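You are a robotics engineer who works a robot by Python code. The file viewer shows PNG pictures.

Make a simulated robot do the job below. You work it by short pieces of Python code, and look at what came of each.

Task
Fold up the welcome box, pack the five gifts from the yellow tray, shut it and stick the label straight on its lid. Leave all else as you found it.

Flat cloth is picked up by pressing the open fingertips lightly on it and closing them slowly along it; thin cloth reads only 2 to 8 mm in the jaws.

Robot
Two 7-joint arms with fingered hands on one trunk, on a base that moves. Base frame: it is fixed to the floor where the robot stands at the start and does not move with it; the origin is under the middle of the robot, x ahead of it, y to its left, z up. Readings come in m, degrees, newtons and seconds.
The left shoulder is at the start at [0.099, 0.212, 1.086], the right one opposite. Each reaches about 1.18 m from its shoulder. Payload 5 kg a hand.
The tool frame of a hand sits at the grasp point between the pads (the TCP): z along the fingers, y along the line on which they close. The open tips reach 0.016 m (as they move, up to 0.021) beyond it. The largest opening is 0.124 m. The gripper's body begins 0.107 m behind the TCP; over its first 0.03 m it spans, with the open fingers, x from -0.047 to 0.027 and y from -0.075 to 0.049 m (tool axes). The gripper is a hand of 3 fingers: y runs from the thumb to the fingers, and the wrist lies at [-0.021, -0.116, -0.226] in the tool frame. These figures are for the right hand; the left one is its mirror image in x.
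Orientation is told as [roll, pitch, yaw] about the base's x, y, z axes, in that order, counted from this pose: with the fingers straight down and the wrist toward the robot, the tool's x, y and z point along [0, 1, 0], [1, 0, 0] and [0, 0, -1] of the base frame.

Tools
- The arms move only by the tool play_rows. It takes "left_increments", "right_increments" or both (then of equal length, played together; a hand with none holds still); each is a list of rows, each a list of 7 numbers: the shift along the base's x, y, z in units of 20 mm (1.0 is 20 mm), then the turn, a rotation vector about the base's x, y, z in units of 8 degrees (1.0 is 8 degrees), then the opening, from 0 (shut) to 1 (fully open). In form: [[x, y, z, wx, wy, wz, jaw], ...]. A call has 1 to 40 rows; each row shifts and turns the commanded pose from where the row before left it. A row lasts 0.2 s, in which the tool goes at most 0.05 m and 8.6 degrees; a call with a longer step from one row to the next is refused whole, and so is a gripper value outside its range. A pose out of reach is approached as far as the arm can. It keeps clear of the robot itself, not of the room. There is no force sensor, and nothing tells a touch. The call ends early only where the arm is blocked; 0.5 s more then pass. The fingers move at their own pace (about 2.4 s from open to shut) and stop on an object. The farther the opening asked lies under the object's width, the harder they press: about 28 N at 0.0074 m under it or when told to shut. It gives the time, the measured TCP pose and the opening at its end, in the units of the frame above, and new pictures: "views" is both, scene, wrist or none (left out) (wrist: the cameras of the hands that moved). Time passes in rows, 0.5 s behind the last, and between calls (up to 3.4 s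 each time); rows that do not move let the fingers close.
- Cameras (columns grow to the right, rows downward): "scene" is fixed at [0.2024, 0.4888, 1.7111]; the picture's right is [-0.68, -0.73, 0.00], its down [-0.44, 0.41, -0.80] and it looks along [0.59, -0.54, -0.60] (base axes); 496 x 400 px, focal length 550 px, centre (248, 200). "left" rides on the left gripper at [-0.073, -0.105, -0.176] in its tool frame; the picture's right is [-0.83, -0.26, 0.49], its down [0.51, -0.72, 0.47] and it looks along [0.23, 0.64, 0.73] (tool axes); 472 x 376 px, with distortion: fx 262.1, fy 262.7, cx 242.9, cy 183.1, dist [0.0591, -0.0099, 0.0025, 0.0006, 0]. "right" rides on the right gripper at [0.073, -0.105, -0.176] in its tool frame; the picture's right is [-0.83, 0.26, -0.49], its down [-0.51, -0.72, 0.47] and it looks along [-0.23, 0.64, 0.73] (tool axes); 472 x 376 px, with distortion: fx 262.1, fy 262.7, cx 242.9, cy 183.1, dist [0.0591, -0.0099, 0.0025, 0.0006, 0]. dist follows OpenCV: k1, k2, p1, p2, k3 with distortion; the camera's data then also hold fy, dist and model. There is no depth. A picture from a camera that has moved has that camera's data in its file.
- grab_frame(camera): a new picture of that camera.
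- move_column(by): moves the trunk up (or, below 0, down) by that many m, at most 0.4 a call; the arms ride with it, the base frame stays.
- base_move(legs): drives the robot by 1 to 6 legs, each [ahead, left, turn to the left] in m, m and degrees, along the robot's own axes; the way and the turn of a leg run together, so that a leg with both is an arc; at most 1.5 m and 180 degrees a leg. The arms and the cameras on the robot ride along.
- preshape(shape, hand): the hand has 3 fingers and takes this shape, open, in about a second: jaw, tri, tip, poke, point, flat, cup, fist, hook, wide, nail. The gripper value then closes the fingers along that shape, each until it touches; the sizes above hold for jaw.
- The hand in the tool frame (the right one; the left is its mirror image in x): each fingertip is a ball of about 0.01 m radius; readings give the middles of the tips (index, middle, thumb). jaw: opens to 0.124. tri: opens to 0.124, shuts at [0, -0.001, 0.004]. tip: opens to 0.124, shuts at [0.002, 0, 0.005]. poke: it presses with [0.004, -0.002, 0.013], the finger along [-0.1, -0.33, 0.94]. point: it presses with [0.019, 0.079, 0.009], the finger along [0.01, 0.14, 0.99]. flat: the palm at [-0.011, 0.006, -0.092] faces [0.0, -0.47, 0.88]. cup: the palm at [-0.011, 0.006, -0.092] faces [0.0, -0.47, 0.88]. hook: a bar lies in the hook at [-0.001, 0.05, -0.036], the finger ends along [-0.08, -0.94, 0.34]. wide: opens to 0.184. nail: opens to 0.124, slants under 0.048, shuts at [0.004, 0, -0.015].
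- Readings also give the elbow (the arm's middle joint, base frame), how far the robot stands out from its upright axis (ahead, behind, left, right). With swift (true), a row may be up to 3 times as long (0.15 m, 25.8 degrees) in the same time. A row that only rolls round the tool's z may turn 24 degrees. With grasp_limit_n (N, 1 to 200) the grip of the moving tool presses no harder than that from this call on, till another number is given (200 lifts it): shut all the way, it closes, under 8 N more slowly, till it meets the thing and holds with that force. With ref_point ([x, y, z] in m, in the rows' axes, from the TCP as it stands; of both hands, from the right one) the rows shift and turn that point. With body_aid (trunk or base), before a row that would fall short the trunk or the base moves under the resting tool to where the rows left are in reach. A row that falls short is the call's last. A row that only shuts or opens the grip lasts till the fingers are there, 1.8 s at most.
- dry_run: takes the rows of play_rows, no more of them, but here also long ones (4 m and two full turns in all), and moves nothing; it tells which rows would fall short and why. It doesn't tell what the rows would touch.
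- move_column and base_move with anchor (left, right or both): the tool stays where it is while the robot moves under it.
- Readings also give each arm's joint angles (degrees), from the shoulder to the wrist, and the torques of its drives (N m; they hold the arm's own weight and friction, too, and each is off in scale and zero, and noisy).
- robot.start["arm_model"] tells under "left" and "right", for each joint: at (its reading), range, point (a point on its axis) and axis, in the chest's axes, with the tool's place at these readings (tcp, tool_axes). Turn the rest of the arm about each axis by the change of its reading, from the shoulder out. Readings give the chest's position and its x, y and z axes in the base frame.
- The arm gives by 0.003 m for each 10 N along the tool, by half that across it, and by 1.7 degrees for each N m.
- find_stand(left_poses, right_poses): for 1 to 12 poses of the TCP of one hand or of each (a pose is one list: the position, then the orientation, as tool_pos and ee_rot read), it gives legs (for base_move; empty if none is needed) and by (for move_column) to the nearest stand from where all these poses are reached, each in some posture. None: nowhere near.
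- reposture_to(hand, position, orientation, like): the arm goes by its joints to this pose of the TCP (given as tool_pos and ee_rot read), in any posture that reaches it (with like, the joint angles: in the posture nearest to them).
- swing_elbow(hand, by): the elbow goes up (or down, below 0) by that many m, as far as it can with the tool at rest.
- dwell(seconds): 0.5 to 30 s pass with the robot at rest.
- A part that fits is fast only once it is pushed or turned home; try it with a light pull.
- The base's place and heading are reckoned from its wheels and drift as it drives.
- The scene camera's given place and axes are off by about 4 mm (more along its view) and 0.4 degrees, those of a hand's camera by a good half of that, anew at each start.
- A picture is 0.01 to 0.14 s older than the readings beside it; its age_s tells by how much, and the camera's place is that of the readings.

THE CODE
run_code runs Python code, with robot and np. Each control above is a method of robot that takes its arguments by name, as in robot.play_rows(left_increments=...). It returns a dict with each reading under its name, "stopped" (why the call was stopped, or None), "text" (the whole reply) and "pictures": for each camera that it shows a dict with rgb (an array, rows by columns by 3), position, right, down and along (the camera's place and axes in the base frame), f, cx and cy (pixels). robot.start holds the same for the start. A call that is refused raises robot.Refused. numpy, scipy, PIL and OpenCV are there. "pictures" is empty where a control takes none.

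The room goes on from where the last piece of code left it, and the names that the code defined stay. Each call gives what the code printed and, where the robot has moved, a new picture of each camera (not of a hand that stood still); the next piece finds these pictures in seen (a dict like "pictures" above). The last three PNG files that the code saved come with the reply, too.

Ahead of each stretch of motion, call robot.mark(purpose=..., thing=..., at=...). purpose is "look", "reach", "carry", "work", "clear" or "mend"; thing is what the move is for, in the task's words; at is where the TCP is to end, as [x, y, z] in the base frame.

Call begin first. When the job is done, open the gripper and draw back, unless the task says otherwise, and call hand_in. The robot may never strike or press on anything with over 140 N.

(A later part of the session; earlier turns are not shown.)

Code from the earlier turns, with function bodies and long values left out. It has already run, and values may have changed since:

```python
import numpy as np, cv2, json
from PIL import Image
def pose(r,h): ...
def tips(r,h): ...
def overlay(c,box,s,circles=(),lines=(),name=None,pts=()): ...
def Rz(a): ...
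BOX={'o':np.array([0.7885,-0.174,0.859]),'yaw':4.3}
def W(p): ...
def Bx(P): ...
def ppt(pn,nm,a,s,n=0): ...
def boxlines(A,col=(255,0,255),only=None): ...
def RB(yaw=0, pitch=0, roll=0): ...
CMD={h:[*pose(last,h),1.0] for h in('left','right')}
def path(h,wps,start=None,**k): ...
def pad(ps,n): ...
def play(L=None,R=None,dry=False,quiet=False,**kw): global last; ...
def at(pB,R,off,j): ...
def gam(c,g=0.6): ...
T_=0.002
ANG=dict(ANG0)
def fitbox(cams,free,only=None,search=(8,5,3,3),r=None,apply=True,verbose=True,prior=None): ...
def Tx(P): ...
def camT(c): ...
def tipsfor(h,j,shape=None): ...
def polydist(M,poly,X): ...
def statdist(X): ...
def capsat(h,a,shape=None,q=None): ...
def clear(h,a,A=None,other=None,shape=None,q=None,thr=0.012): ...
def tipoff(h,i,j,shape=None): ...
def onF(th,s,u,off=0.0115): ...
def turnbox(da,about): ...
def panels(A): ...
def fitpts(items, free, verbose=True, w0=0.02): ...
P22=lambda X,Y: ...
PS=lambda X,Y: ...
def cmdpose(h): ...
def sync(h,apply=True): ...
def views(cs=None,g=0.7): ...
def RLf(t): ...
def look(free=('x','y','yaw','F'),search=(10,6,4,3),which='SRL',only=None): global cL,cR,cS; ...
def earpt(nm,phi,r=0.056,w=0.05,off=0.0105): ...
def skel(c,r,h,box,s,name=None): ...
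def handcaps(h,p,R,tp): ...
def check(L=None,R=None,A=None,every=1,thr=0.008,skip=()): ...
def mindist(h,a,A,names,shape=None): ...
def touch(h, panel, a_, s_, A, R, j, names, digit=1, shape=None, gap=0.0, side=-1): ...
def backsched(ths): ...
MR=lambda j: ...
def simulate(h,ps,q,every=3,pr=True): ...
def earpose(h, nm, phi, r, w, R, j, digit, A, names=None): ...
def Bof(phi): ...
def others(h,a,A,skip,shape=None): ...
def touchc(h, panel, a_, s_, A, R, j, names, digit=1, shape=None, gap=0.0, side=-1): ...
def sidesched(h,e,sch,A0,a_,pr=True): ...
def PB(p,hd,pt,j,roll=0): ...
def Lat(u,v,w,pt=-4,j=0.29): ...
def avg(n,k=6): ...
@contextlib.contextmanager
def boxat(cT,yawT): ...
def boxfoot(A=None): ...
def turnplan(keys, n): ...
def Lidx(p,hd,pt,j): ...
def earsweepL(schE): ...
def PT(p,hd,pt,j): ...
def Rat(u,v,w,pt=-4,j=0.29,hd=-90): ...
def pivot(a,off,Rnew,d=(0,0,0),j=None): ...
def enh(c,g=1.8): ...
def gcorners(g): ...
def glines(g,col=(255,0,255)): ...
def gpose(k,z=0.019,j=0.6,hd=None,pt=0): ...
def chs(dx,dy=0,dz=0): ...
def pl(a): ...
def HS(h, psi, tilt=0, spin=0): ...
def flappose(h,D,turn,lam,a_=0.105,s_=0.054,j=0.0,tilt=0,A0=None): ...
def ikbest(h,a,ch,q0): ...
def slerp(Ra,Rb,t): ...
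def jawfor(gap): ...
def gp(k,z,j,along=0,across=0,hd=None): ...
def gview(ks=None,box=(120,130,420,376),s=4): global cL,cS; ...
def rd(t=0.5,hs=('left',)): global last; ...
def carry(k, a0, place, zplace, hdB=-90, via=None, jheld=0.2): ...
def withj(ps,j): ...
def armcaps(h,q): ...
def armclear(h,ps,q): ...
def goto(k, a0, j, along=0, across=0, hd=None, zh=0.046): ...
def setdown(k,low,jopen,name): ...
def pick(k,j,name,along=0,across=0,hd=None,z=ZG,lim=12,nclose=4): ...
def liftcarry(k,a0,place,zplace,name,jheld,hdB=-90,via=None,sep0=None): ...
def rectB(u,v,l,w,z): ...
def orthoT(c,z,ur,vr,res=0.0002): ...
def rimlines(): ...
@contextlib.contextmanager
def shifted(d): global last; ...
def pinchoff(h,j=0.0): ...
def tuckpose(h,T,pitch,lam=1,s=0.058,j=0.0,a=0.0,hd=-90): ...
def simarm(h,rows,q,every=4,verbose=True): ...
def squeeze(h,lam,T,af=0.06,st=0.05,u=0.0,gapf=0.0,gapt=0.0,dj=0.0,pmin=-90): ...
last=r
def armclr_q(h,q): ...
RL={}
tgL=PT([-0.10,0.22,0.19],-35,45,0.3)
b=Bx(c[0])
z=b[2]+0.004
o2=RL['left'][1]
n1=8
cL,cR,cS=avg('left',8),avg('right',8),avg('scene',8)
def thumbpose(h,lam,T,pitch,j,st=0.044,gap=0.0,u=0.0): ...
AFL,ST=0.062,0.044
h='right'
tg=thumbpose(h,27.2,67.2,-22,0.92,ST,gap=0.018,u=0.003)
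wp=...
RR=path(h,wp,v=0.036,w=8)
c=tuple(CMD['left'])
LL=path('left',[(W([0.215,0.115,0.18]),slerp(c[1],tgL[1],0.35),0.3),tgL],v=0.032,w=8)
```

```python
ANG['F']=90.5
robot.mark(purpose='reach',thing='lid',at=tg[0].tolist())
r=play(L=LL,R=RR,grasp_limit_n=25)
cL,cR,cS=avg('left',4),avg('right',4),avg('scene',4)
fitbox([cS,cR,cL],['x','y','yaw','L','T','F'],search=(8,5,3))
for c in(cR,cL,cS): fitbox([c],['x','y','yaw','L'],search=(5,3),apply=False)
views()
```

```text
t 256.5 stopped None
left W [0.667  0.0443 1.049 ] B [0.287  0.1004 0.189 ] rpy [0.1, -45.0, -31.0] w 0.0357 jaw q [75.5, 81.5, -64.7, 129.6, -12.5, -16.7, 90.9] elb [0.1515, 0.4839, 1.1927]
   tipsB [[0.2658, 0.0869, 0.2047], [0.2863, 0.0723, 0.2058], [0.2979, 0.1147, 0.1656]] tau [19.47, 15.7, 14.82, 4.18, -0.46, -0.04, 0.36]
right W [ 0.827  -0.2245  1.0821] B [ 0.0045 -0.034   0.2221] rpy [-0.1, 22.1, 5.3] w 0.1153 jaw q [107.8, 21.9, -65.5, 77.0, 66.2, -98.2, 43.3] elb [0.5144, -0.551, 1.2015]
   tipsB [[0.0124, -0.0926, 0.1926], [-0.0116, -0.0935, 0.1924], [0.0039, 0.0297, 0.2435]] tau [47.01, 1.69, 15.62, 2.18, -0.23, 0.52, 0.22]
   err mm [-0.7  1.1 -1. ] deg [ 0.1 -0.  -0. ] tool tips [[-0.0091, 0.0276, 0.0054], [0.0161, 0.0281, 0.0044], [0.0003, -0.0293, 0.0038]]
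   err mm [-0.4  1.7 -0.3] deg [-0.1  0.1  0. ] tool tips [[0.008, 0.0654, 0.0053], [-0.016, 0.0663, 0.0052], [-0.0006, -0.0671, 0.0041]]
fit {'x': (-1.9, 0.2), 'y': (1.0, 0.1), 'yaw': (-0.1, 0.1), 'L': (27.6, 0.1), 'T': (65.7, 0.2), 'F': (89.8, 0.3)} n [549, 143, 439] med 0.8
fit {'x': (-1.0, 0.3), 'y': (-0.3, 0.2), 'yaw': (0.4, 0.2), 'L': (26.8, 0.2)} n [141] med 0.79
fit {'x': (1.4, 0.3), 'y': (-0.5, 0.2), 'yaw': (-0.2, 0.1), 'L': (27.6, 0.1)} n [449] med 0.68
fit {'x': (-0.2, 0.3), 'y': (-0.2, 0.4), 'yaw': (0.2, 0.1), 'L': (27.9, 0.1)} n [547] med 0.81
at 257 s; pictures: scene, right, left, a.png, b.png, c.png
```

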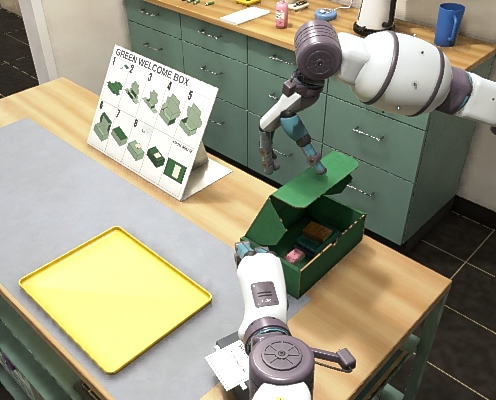

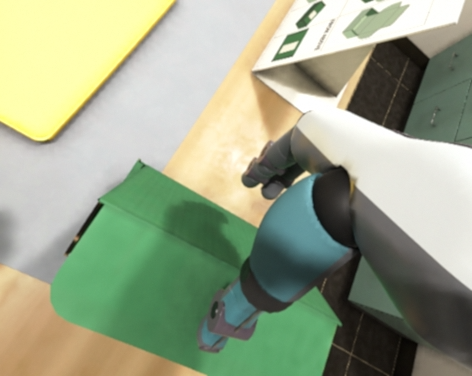

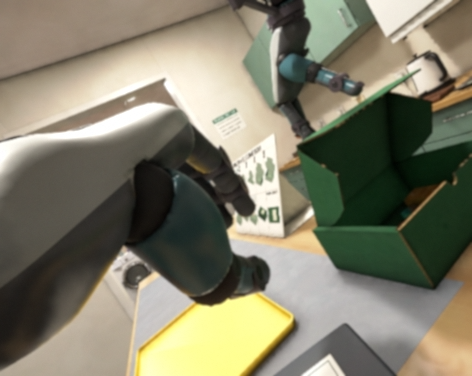

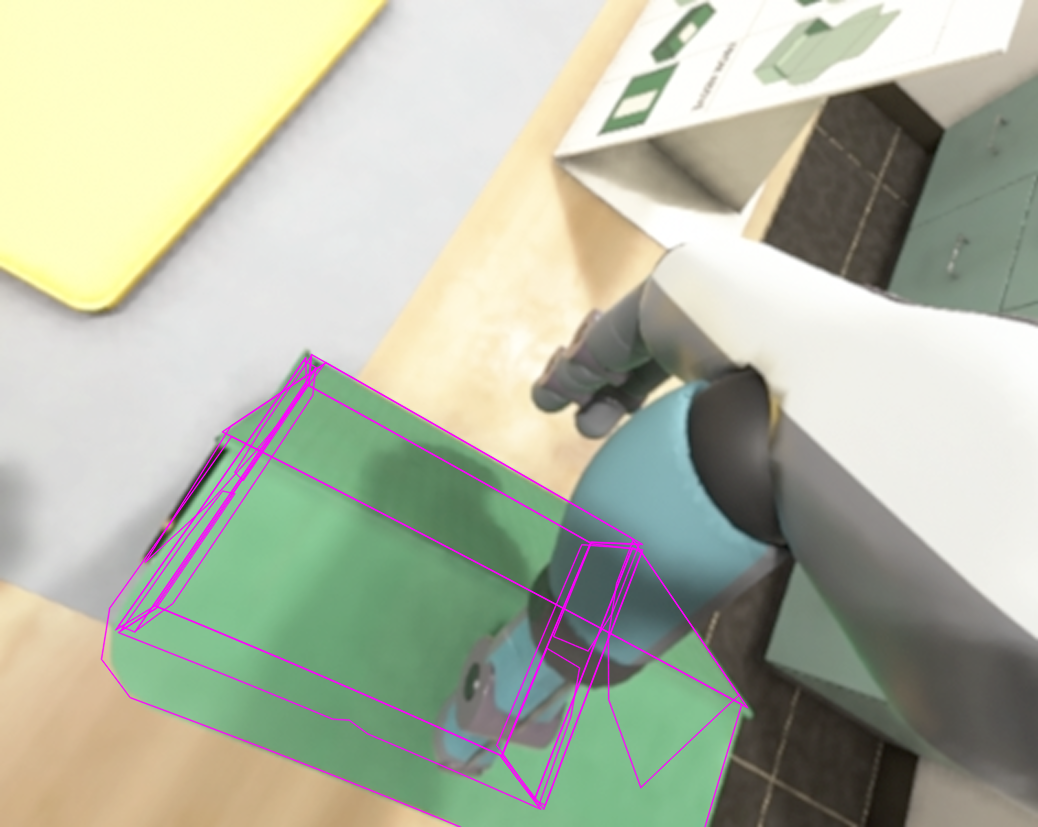

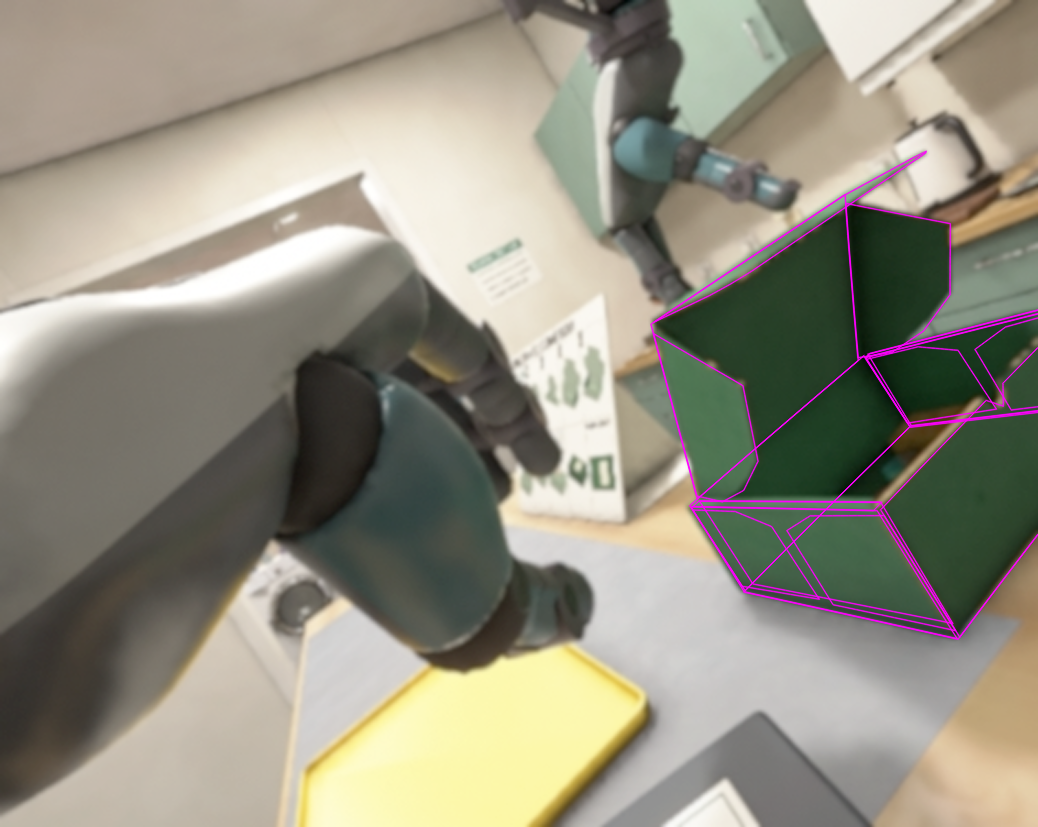

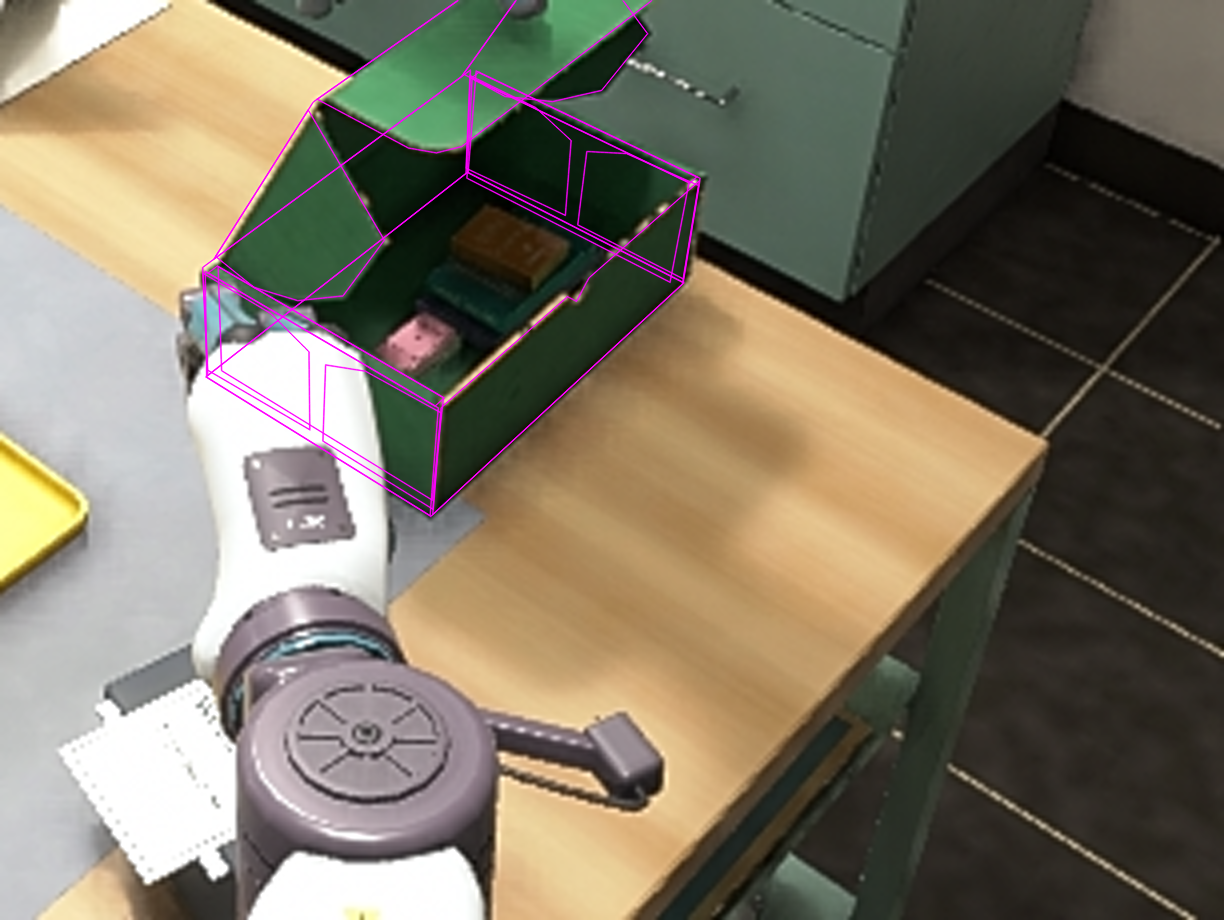

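```python
h='right'
wp=[thumbpose(h,27.5,66.5,-22,0.92,ST,u=0.003),thumbpose(h,35,72,-22,0.89,ST,u=0.003),thumbpose(h,43,80,-21,0.84,ST,u=0.003),squeeze(h,48,90,AFL,ST,u=0.003)[0]]
for a,(l,T) in zip(wp,((27.5,66.5),(35,72),(43,80),(48,90))): print(Bx(a[0]).round(3),clear(h,a,{'L':l,'T':T},thr=0.02))
RR=path(h,wp,v=0.016,w=5)
robot.mark(purpose='work',thing='lid',at=squeeze(h,69,105,AFL,ST)[0][0].tolist())
r=play(R=RR)
def lookc(L,T,free=('x','y','yaw','L','T')):
    global cL,cR,cS
    ANG.update(L=L,T=T,Dn=88,Df=88)
    cL,cR,cS=avg('left',3),avg('right',3),avg('scene',3)
    fitbox([cS,cL],['L','T'],search=(14,8,5))
    fitbox([cS,cL,cR],list(free),search=(6,4,3))
    pn=panels(ANG);tp=Bx(tips(last,'right'))
    print('fingers on lid',[((t-pn['L'][0][:3,3])@pn['L'][0][:3,:3]).round(4).tolist() for t in tp[:2]],'thumb on tuck',((tp[2]-pn['T'][0][:3,3])@pn['T'][0][:3,:3]).round(4).tolist(),'tuck tip',ppt(pn,'T',0,0.074).round(4),'wall top',ppt(pn,'F',0.05,0.0775).round(4))
    Image.fromarray(np.concatenate([overlay(gam(cL,0.55),(262,60,472,300),4),overlay(gam(cL,0.55),(262,60,472,300),4,lines=boxlines(ANG))],1)).save('a.png')
    Image.fromarray(np.concatenate([overlay(gam(cS,0.6),(230,150,380,310),6),overlay(gam(cS,0.6),(230,150,380,310),6,lines=boxlines(ANG))],1)).save('b.png')
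lookc(48,88)
```

```text
[ 0.003 -0.034  0.204] {'T': ('thb2', 0)}
[ 0.003 -0.014  0.185] {'T': ('thb2', 0)}
[0.003 0.004 0.162] {'L': ('mid2', 4), 'T': ('thb2', 0)}
[0.003 0.01  0.149] {'L': ('mid2', -1), 'T': ('thb2', 0)}
t 258.4 stopped None
right W [ 0.7794 -0.23    1.0095] B [0.0022 0.0121 0.1495] rpy [-0.1, 16.4, 5.5] w 0.1128 jaw q [101.0, 28.7, -67.2, 92.7, 60.2, -92.9, 51.3] elb [0.4866, -0.6089, 1.149]
   tipsB [[0.0108, -0.0454, 0.1259], [-0.0137, -0.0471, 0.1269], [0.0019, 0.0731, 0.163]] tau [43.05, 2.74, 15.68, 2.27, -0.65, 0.45, 0.08]
   err mm [-1.6 -0.8  0.9] deg [-0.2  0.6  0.3] tool tips [[0.0084, 0.0618, 0.0064], [-0.0161, 0.0631, 0.005], [0.0, -0.0623, 0.0043]]
fit {'L': (50.6, 0.1), 'T': (78.9, 0.6)} n [447, 450] med 1.0
fit {'x': (-0.1, 0.2), 'y': (0.3, 0.1), 'yaw': (0.0, 0.1), 'L': (50.4, 0.1), 'T': (81.3, 0.2)} n [401, 360, 133] med 0.86
fingers on lid [[-0.0105, 0.0579, -0.0114], [0.014, 0.0573, -0.0133]] thumb on tuck [-0.0017, 0.0418, -0.0119] tuck tip [-0.      0.0902  0.1332] wall top [0.05   0.0787 0.0785]
at 259 s; pictures: scene, right, a.png, b.png
```

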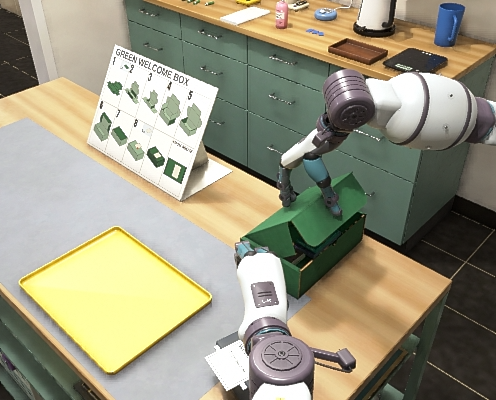

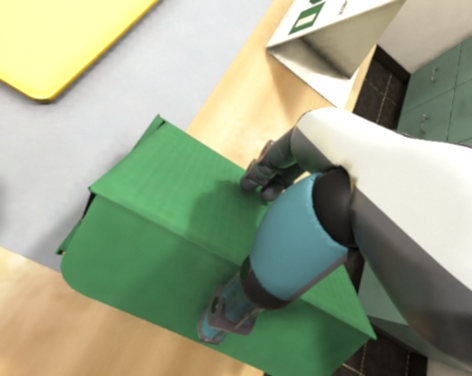

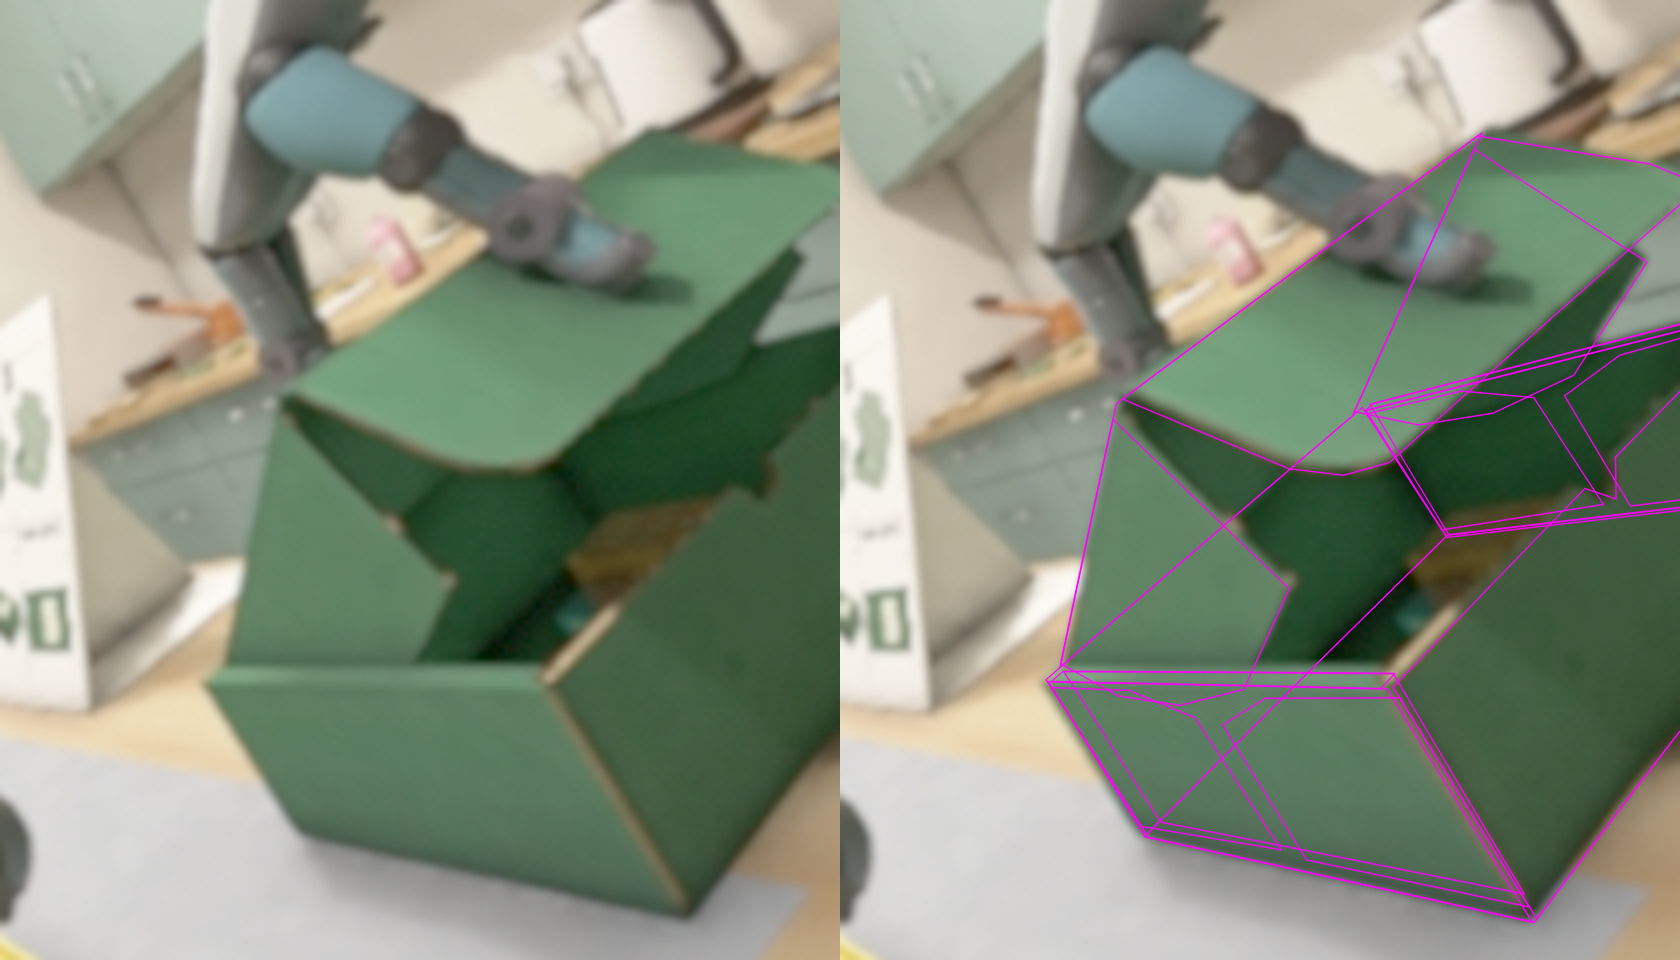

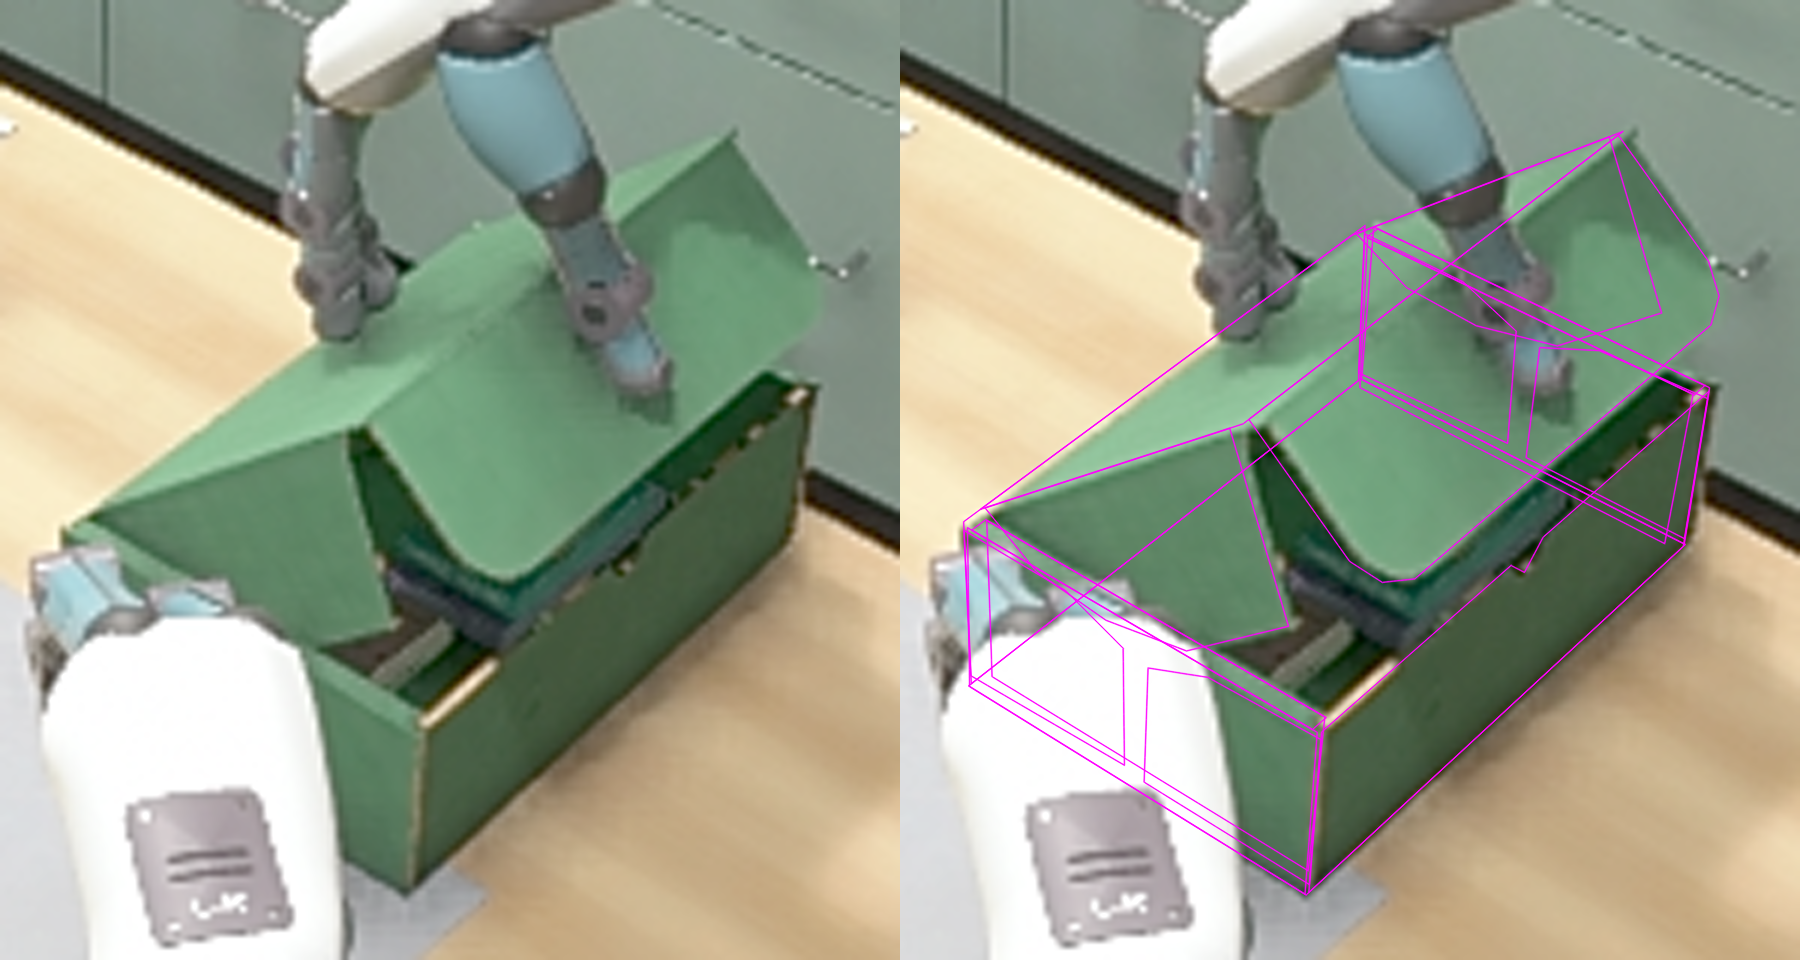

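```python
def linkclear(h,a,A,panel):
    pn=panels({**ANG,**A});out={}
    for c in capsat(h,a):
        if c[3][:3] in('thb','idx','mid'):
            X=np.linspace(c[0],c[1],12);out[c[3]]=round(float((polydist(*pn[panel],Bx(X))-T_/2-c[2]).min())*1000,1)
    return out
print(linkclear('right',(pose(last,'right')[0],pose(last,'right')[1],0.84),{},'T'))
for af,st in((0.058,0.043),(0.066,0.046),(0.072,0.048)):
    for lam,T in((52,95),(55,108),(57,112)):
        a,pt,L_=squeeze('right',lam,T,af,st,u=0.003);lc=linkclear('right',a,{'L':lam,'T':T},'T');print(af,st,lam,T,round(pt,1),round(a[2],2),Bx(a[0]).round(3),{k:lc[k] for k in('thb0','thb1','thb2')})
tp=tips(last,'right');caps=capsat('right',(pose(last,'right')[0],pose(last,'right')[1],0.84))
overlay(gam(cS,0.6),(270,140,370,250),9,lines=[(c[0],c[1],(255,255,0)) for c in caps],circles=[(c[1],c[2]) for c in caps if c[3][:3]=='thb'],name='a.png')
```

```text
{'idx0': 73.9, 'idx1': 76.3, 'idx2': 80.4, 'mid0': 85.9, 'mid1': 89.6, 'mid2': 84.6, 'thb0': 23.0, 'thb1': 15.0, 'thb2': 1.3}
0.058 0.043 52 95 -11.9 0.79 [0.003 0.012 0.14 ] {'thb0': 15.2, 'thb1': 11.8, 'thb2': 0.5}
0.058 0.043 55 108 -6.1 0.72 [0.003 0.011 0.131] {'thb0': 10.9, 'thb1': 11.0, 'thb2': 0.5}
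0.058 0.043 57 112 -3.3 0.7 [0.003 0.012 0.127] {'thb0': 8.9, 'thb1': 9.6, 'thb2': 0.5}
0.066 0.046 52 95 -8.5 0.74 [0.003 0.016 0.141] {'thb0': 19.0, 'thb1': 14.8, 'thb2': 0.5}
0.066 0.046 55 108 -2.1 0.67 [0.003 0.015 0.133] {'thb0': 13.8, 'thb1': 13.1, 'thb2': 0.5}
0.066 0.046 57 112 0.8 0.65 [0.003 0.016 0.128] {'thb0': 12.9, 'thb1': 13.4, 'thb2': 0.5}
0.072 0.048 52 95 -5.9 0.71 [0.003 0.019 0.142] {'thb0': 22.9, 'thb1': 17.1, 'thb2': 0.5}
0.072 0.048 55 108 1.0 0.64 [0.003 0.018 0.133] {'thb0': 17.9, 'thb1': 15.8, 'thb2': 0.5}
0.072 0.048 57 112 4.1 0.62 [0.003 0.018 0.129] {'thb0': 16.0, 'thb1': 15.0, 'thb2': 0.5}
at 259 s; pictures: a.png
```

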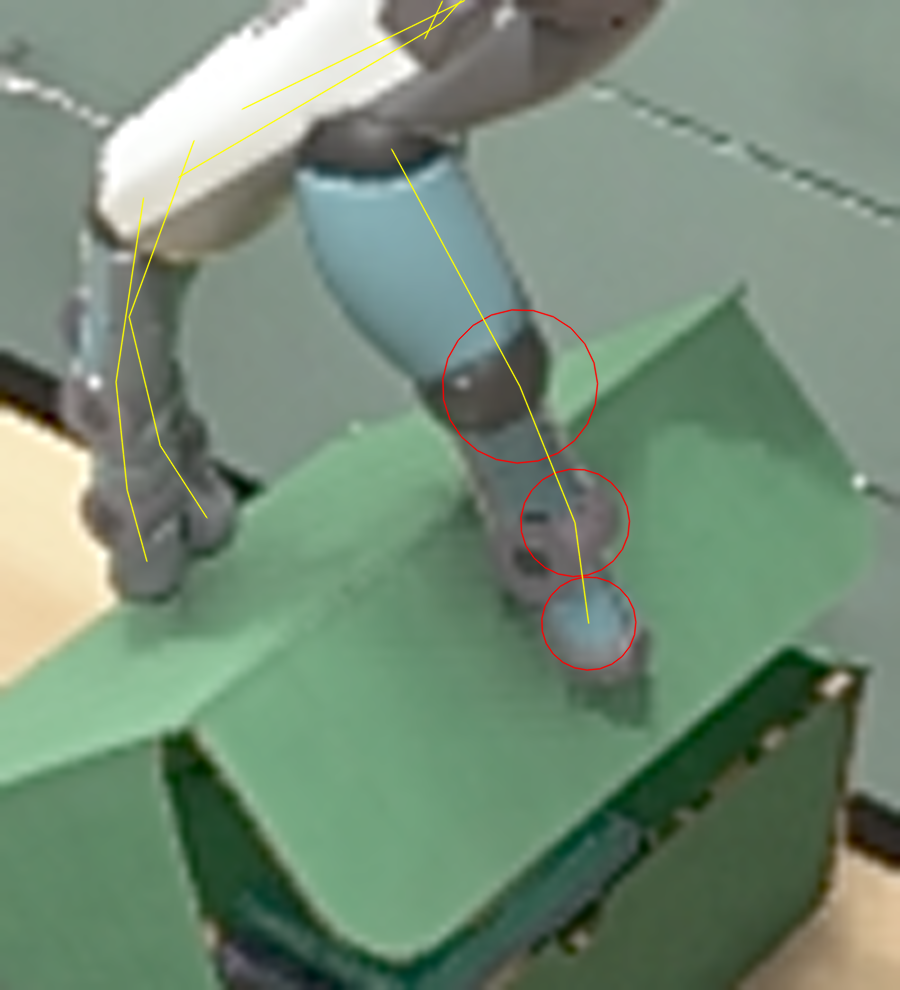

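```python
seq=[(50.5,87,0.060,0.043),(51,93,0.062,0.044),(52,99,0.064,0.045),(53,105,0.066,0.046),(54,111,0.068,0.046)]
RR=[squeeze('right',l,T,af,st,u=0.003)[0] for l,T,af,st in seq]
js=[0.76,0.73,0.70,0.665,0.63];print([round(a[2],3) for a in RR])
RR=[(a[0],a[1],j) for a,j in zip(RR,js)]
r=play(R=RR+[RR[-1]])
lookc(55,105)
```

```text
[0.811, 0.773, 0.733, 0.69, 0.643]
t 261.8 stopped None
right W [ 0.7777 -0.2289  0.9957] B [0.0031 0.0136 0.1357] rpy [-0.1, 2.1, 5.2] w 0.1129 jaw q [97.3, 33.0, -68.3, 103.6, 46.7, -85.9, 58.0] elb [0.466, -0.6351, 1.1283]
   tipsB [[0.0114, -0.0479, 0.127], [-0.0131, -0.0492, 0.1284], [0.002, 0.0778, 0.1328]] tau [41.18, 3.83, 15.79, 1.68, -1.03, 0.79, 0.29]
   err mm [0.4 0.3 1.5] deg [-0.1  0.3 -0.1] tool tips [[0.0084, 0.0618, 0.0064], [-0.0161, 0.0631, 0.005], [-0.0013, -0.064, 0.0053]]
fit {'L': (58.2, 0.1), 'T': (88.7, 0.7)} n [385, 330] med 1.75
fit {'x': (5.7, 0.1), 'y': (2.2, 0.1), 'yaw': (-0.4, 0.1), 'L': (59.3, 0.1), 'T': (80.2, 0.7)} n [333, 338, 187] med 0.89
fingers on lid [[-0.01, 0.059, -0.0193], [0.0145, 0.0585, -0.0213]] thumb on tuck [0.0003, 0.0456, -0.0072] tuck tip [-0.      0.0975  0.1069] wall top [0.05   0.0787 0.0785]
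at 262 s; pictures: scene, right, a.png, b.png
```

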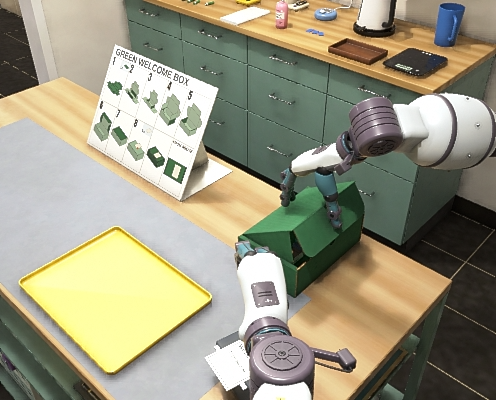

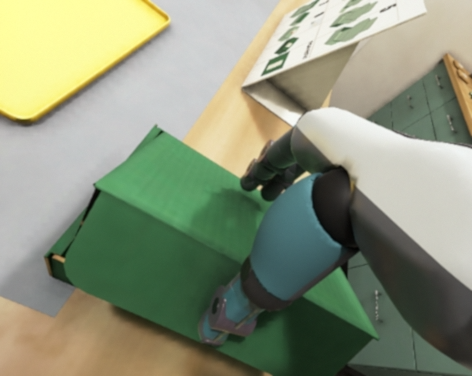

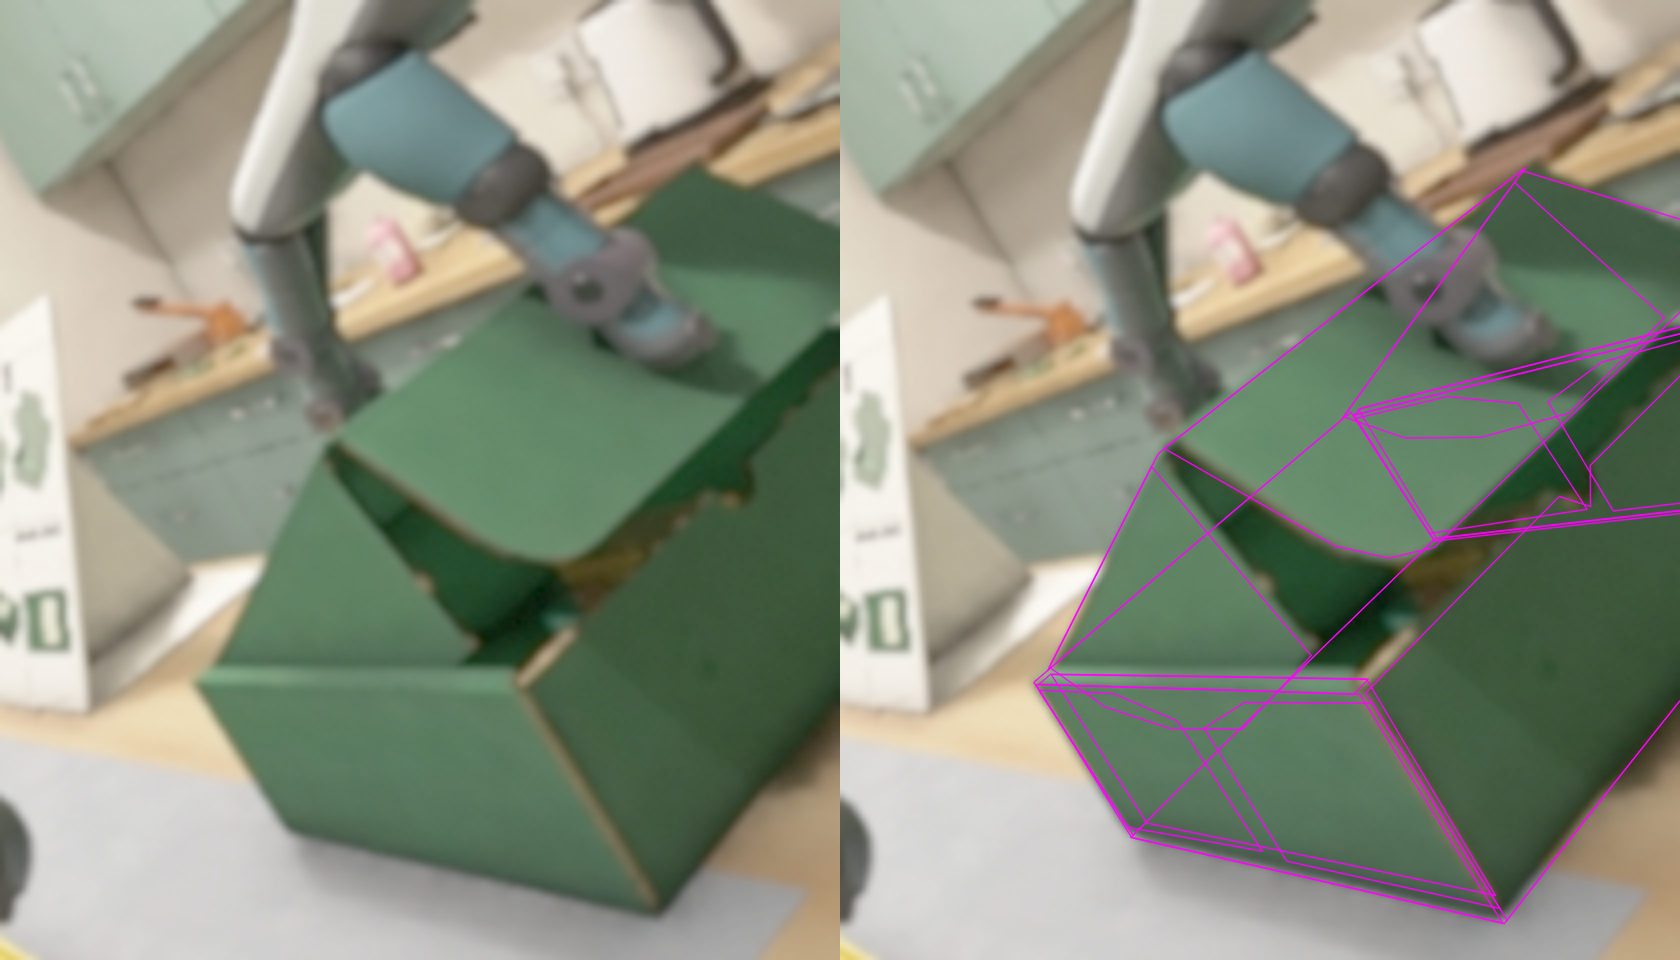

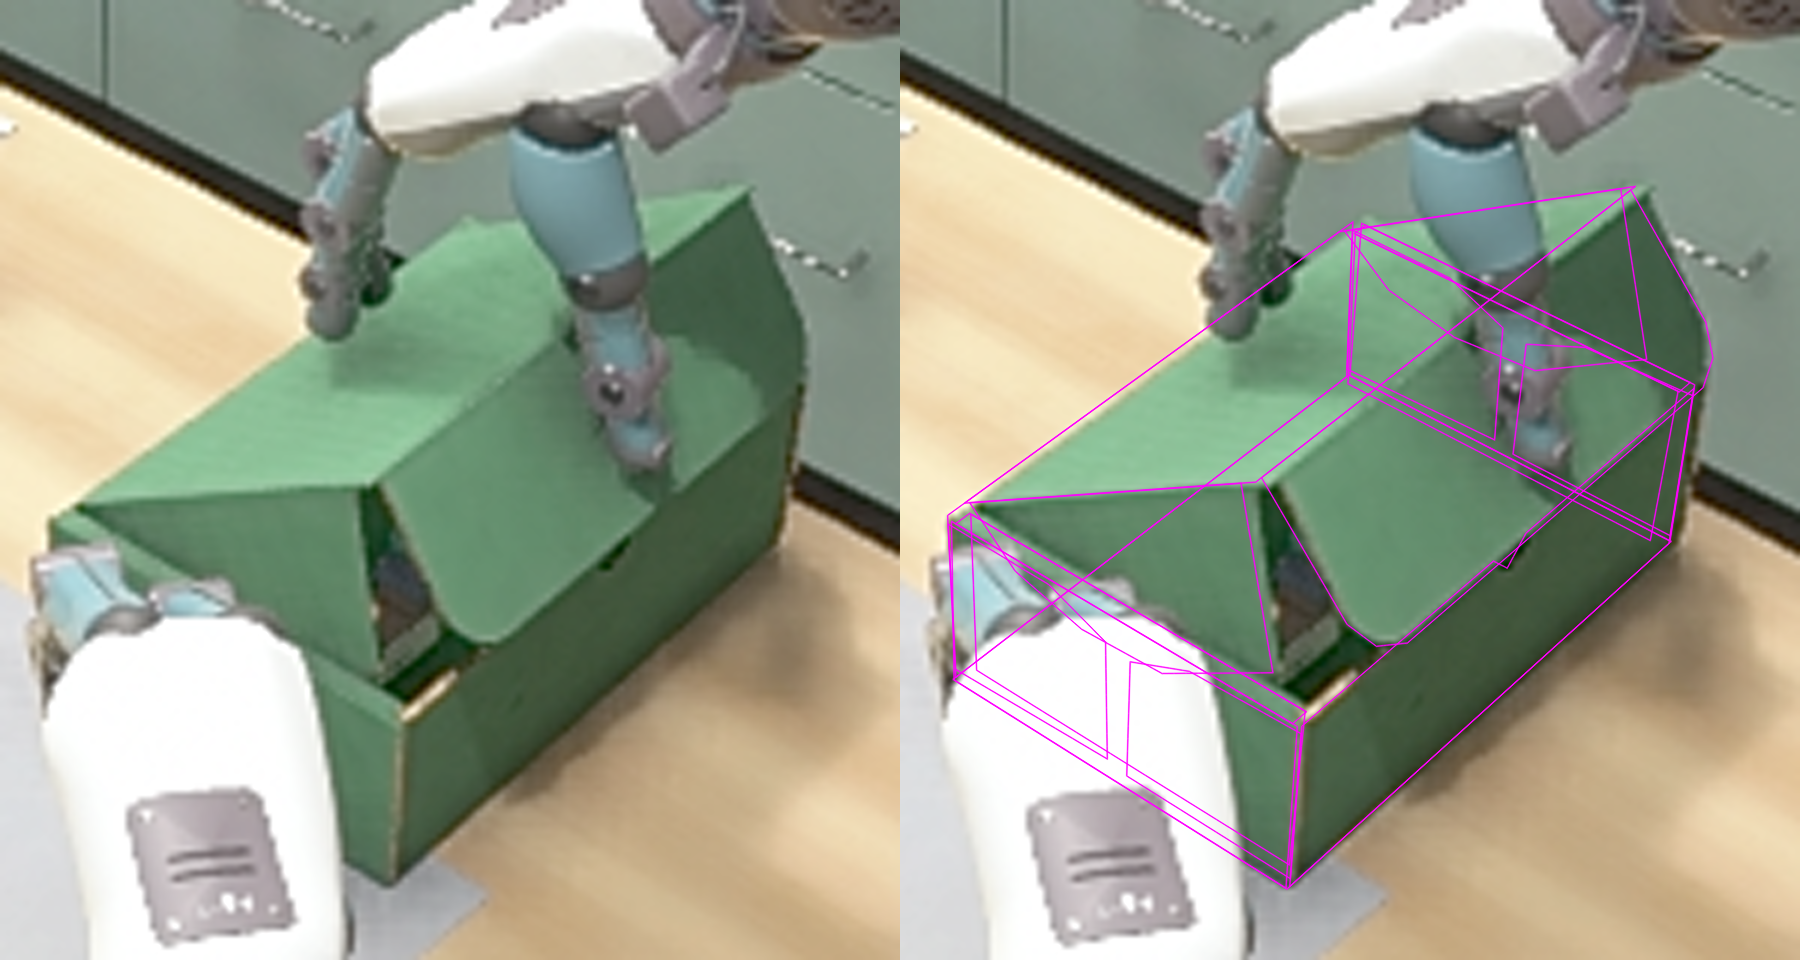

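```python
cL,cR,cS=avg('left',6),avg('right',6),avg('scene',6)
ANG.update(L=58.5,T=85)
fitbox([cS,cL,cR],['x','y','yaw','L','T'],search=(4,3))
fitbox([cS,cL],['x','y','yaw'],search=(4,3),only=['base','F','B','Sf','Sn'],apply=False)
def lidpose(lam,a,hd,pitch,j=0.9,u=0.0,press=0.0):
    # right fingertips on the lid
    h='right';pn=panels({**ANG,'L':lam});M=pn['L'][0];R_=RB(-90+hd,pitch);tp=tipsfor(h,j)
    c=ppt(pn,'L',0,a,0);c[0]=u;p=at(c,R_,tp[:2].mean(0),j)
    n=((Bx(p[0]+tp[:2]@R_.T)-M[:3,3])@M[:3,2]).max()
    return (p[0]+(Rz(BOX['yaw'])@M[:3,2])*(-n-0.0112+press),R_,j)
def pushpose(lam,T,st=0.053,pitch=62,gap=0.0,u=0.006,hd=0):
    # left hand shut; thumb (or the fingers above it) on the tuck
    h='left';pn=panels({**ANG,'L':lam,'T':T});M=pn['T'][0];R_=RB(-90+hd,pitch);tp=tipsfor(h,0.0)
    c=ppt(pn,'T',0,st,0);c[0]=u;p=at(c,R_,tp[2],0.0)
    n=((Bx(p[0]+tp@R_.T)-M[:3,3])@M[:3,2]+[0.0112,0.0112,0.0135]).max()
    return (p[0]+(Rz(BOX['yaw'])@M[:3,2])*(-n-gap),R_,0.0)
rp=lidpose(55,0.066,25,-27,u=0.006)
RR=path('right',[rp],v=0.02,w=7)
pre=pushpose(55,69,gap=0.012)
c=tuple(CMD['left'])
LL=path('left',[(W([0.14,0.135,0.185]),slerp(c[1],pre[1],0.55),0.0),(W([0.04,0.12,0.183]),slerp(c[1],pre[1],0.92),0.0),pre],v=0.035,w=7)
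print(len(RR),len(LL),Bx(pre[0]),Bx(rp[0]),Bx(rp[0]+tipsfor('right',0.9)@rp[1].T).round(3))
check(L=LL,R=RR,A={'L':55,'T':69},thr=0.025)
print(simarm('left',LL,np.array(last['left_joint angles']),every=3));print(simarm('right',RR,np.array(last['right_joint angles']),every=3))
seq=[(55,69),(55,80),(55,92),(55,102),(56,111),(61,110),(66,108)]
LP=[pushpose(l,T) for l,T in seq];RP=[lidpose(l,0.066,25,-27,u=0.006) for l,T in seq]
check(L=LL+LP,R=pad(RR,len(LL))+RP,A=[{'L':55,'T':69}]*len(LL)+[{'L':l,'T':T} for l,T in seq],thr=0.02)
print(simarm('left',LL+LP,np.array(last['left_joint angles']),verbose=False))
play(L=LL+LP,R=pad(RR,len(LL))+RP,dry=True);
```

```text
fit {'x': (0.4, 0.1), 'y': (-1.0, 0.1), 'yaw': (-0.4, 0.1), 'L': (59.3, 0.1), 'T': (86.7, 0.2)} n [332, 350, 232] med 0.91
fit {'x': (0.2, 0.2), 'y': (-1.5, 0.3), 'yaw': (-0.1, 0.1)} n [178, 171] med 0.57
6 10 [0.006      0.09779617 0.17616   ] [-0.01460495  0.01480561  0.16378237] [[ 0.017 -0.032  0.13 ]
 [-0.005 -0.042  0.129]
 [-0.04   0.069  0.191]]
0  R {L: (idx2, -2), T: (thb2, -11)}
1  R {L: (idx2, 0), T: (thb2, -9)}
2  R {L: (idx2, 1), T: (thb2, -4)}
3  R {L: (idx2, 2), T: (thb2, 6)}
4  R {L: (idx2, 1), T: (thb2, 16)}
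5  R {L: (idx2, 1), T: (thb2, 21)}
8  L {T: (thb2, 21)} R {L: (idx2, 1), T: (thb2, 21)}
9  L {T: (thb2, 14), hand: (idx2, 23)} R {L: (idx2, 1), T: (thb2, 21), hand: (thb2, 23)}
rows 10 worst -11 ('left', [71.0, 26.0, -73.0, 123.0, -46.0, -88.0, 74.0], [0.38, 0.2, 0.94]) ('right', [105.0, 26.0, -69.0, 81.0, 73.0, -95.0, 22.0], [0.5, -0.58, 1.18])
   0 [76.0, 79.0, -65.0, 132.0, -13.0, -22.0, 90.0] e 0.0 elb [0.16, 0.48, 1.18] wr [0.46, 0.16, 1.12] clr 0.145
   3 [72.0, 63.0, -67.0, 139.0, -22.0, -56.0, 85.0] e 0.0 elb [0.25, 0.43, 1.09] wr [0.42, 0.02, 1.09] clr 0.148
   6 [70.0, 40.0, -71.0, 134.0, -37.0, -80.0, 76.0] e 0.0 elb [0.34, 0.3, 0.98] wr [0.42, -0.13, 1.06] clr 0.106
   9 [71.0, 26.0, -73.0, 123.0, -46.0, -88.0, 74.0] e 0.0 elb [0.38, 0.2, 0.94] wr [0.45, -0.23, 1.04] clr 0.049
(array([ 71.12690448,  26.03709026, -73.07555795, 123.10547203,
       -46.04322061, -87.68628166,  74.48992237]), {'margin': 5, 'err': np.float64(0.0002), 'clear': np.float64(0.049), 'dq': 11})
   0 [98.0, 33.0, -68.0, 102.0, 50.0, -86.0, 54.0] e 0.0 elb [0.47, -0.64, 1.13] wr [0.68, -0.26, 1.23] clr 0.255
   3 [103.0, 29.0, -68.0, 89.0, 67.0, -91.0, 32.0] e 0.0 elb [0.49, -0.61, 1.16] wr [0.76, -0.27, 1.27] clr 0.282
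   5 [105.0, 26.0, -69.0, 81.0, 73.0, -95.0, 22.0] e 0.0 elb [0.5, -0.58, 1.18] wr [0.79, -0.26, 1.28] clr 0.289
(array([105.01628743,  25.56884339, -68.6154308 ,  81.17083226,
        73.22967959, -95.15145135,  21.83109874]), {'margin': 20, 'err': np.float64(0.0), 'clear': np.float64(0.255), 'dq': 7})
0  R {L: (idx2, -2), T: (thb2, -11)}
1  R {L: (idx2, 0), T: (thb2, -9)}
2  R {L: (idx2, 1), T: (thb2, -4)}
3  R {L: (idx2, 2), T: (thb2, 6)}
4  R {L: (idx2, 1), T: (thb2, 16)}
5  R {L: (idx2, 1)}
9  L {T: (thb2, 14)} R {L: (idx2, 1)}
10  L {T: (thb2, 2)} R {L: (idx2, 1)}
13  L {L: (mid1, 16), T: (mid2, 1)} R {L: (idx2, 1)}
14  L {L: (mid1, 13), T: (mid2, 1)} R {L: (idx2, 1)}
15  L {F: (thb2, 19), L: (mid1, 12), T: (mid2, 1)} R {L: (idx2, 1)}
16  L {F: (thb2, 7), L: (mid1, 11), T: (mid2, 1)} R {L: (idx2, 1)}
rows 17 worst -11 ('left', [68.0, 27.0, -76.0, 117.0, -51.0, -84.0, 82.0], [0.37, 0.2, 0.93]) ('right', [104.0, 26.0, -69.0, 83.0, 73.0, -95.0, 23.0], [0.5, -0.59, 1.17])
(array([ 68.18343218,  26.55940724, -75.50803643, 116.51823492,
       -50.51431892, -84.02171057,  81.69397213]), {'margin': 5, 'err': np.float64(0.0002), 'clear': np.float64(0.042), 'dq': 11})
17 rows: every row is in reach
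left fingertips at the last pose, as now bent (base frame): [[0.734, -0.238, 0.991], [0.732, -0.213, 0.991], [0.705, -0.231, 0.941]]
right fingertips at the last pose, as now bent (base frame): [[0.816, -0.212, 0.98], [0.83, -0.232, 0.98], [0.723, -0.275, 1.038]]
at 266 s; pictures: scene
```

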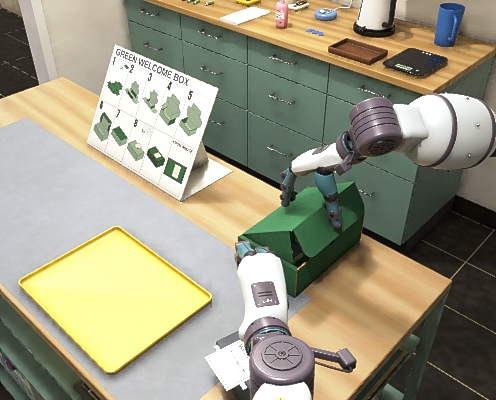

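```python
pre=pushpose(55,69,gap=0.012,pitch=64)
LL=path('left',[(W([0.14,0.135,0.187]),slerp(c[1],pre[1],0.55),0.0),(W([0.04,0.122,0.186]),slerp(c[1],pre[1],0.92),0.0),pre],v=0.035,w=7)
RR=[(a[0],a[1],0.92) for a in RR]
robot.mark(purpose='mend',thing='tuck flap of the lid',at=pre[0].tolist())
r=play(L=LL,R=RR,grasp_limit_n=200)
def lookc(L,T,free=('x','y','yaw','L','T')):
    global cL,cR,cS
    ANG.update(L=L,T=T,Dn=88,Df=88)
    cL,cR,cS=avg('left',3),avg('right',3),avg('scene',3)
    fitbox([cS,cR],['L','T'],search=(12,8,5))
    fitbox([cS,cL,cR],list(free),search=(6,4,3))
    pn=panels(ANG);tp=Bx(tips(last,'right'));tl=Bx(tips(last,'left'));loc=lambda t,k:((t-pn[k][0][:3,3])@pn[k][0][:3,:3]).round(4).tolist()
    print('R on lid',[loc(t,'L') for t in tp[:2]],'L on tuck',[loc(t,'T') for t in tl],'tuck tip',ppt(pn,'T',0,0.074).round(4),'wall top',ppt(pn,'F',0.05,0.0775).round(4))
    overlay(gam(cL,0.55),(0,0,472,376),2.2,lines=boxlines(ANG),name='a.png');overlay(gam(cR,0.55),(0,0,472,376),2.2,lines=boxlines(ANG),name='c.png')
    Image.fromarray(np.concatenate([overlay(gam(cS,0.6),(225,150,375,310),6),overlay(gam(cS,0.6),(225,150,375,310),6,lines=boxlines(ANG))],1)).save('b.png')
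lookc(55,69)
```

```text
t 268.2 stopped None
left W [ 0.6997 -0.2316  1.038 ] B [0.0057 0.0978 0.178 ] rpy [-0.4, -64.2, 5.1] w 0.0001 jaw q [71.0, 26.0, -74.0, 122.7, -48.8, -87.7, 75.4] elb [0.384, 0.195, 0.9398]
   tipsB [[-0.0028, 0.0907, 0.1806], [0.0207, 0.0953, 0.1787], [0.0066, 0.0986, 0.1724]] tau [29.82, -4.14, 11.76, 10.19, -1.79, 0.46, 0.3]
right W [ 0.7837 -0.2441  1.0247] B [-0.0134  0.0151  0.1647] rpy [0.0, 26.7, 29.4] w 0.1144 jaw q [105.0, 25.7, -68.5, 81.8, 73.1, -95.2, 22.3] elb [0.5033, -0.5812, 1.1745]
   tipsB [[0.0181, -0.0338, 0.1306], [-0.0041, -0.043, 0.1313], [-0.0394, 0.071, 0.1926]] tau [44.88, 2.43, 15.02, 2.21, 0.1, 0.1, 0.12]
   err mm [ 0.4 -0.3  1.8] deg [-0.2 -0.2  0.2] tool tips [[-0.0085, 0.0054, 0.0053], [0.015, 0.0018, 0.002], [0.0009, -0.0054, 0.0017]]
   err mm [-0.4  1.1  0.9] deg [ 0.1 -0.3 -0.1] tool tips [[0.0081, 0.0668, 0.0046], [-0.0159, 0.0656, 0.0044], [-0.0001, -0.0676, 0.0028]]
fit {'L': (54.9, 0.2), 'T': (66.5, 0.6)} n [506, 137] med 1.27
fit {'x': (-0.3, 0.2), 'y': (-0.9, 0.2), 'yaw': (1.8, 0.1), 'L': (53.3, 0.1), 'T': (67.0, 0.3)} n [447, 48, 111] med 0.73
R on lid [[-0.018, 0.0685, -0.0113], [0.0045, 0.0623, -0.0171]] L on tuck [[-0.0009, 0.043, -0.03], [-0.0245, 0.0473, -0.0302], [-0.0105, 0.0536, -0.0265]] tuck tip [-0.      0.1033  0.1394] wall top [0.05   0.0787 0.0785]
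at 268 s; pictures: scene, right, left, a.png, c.png, b.png
```

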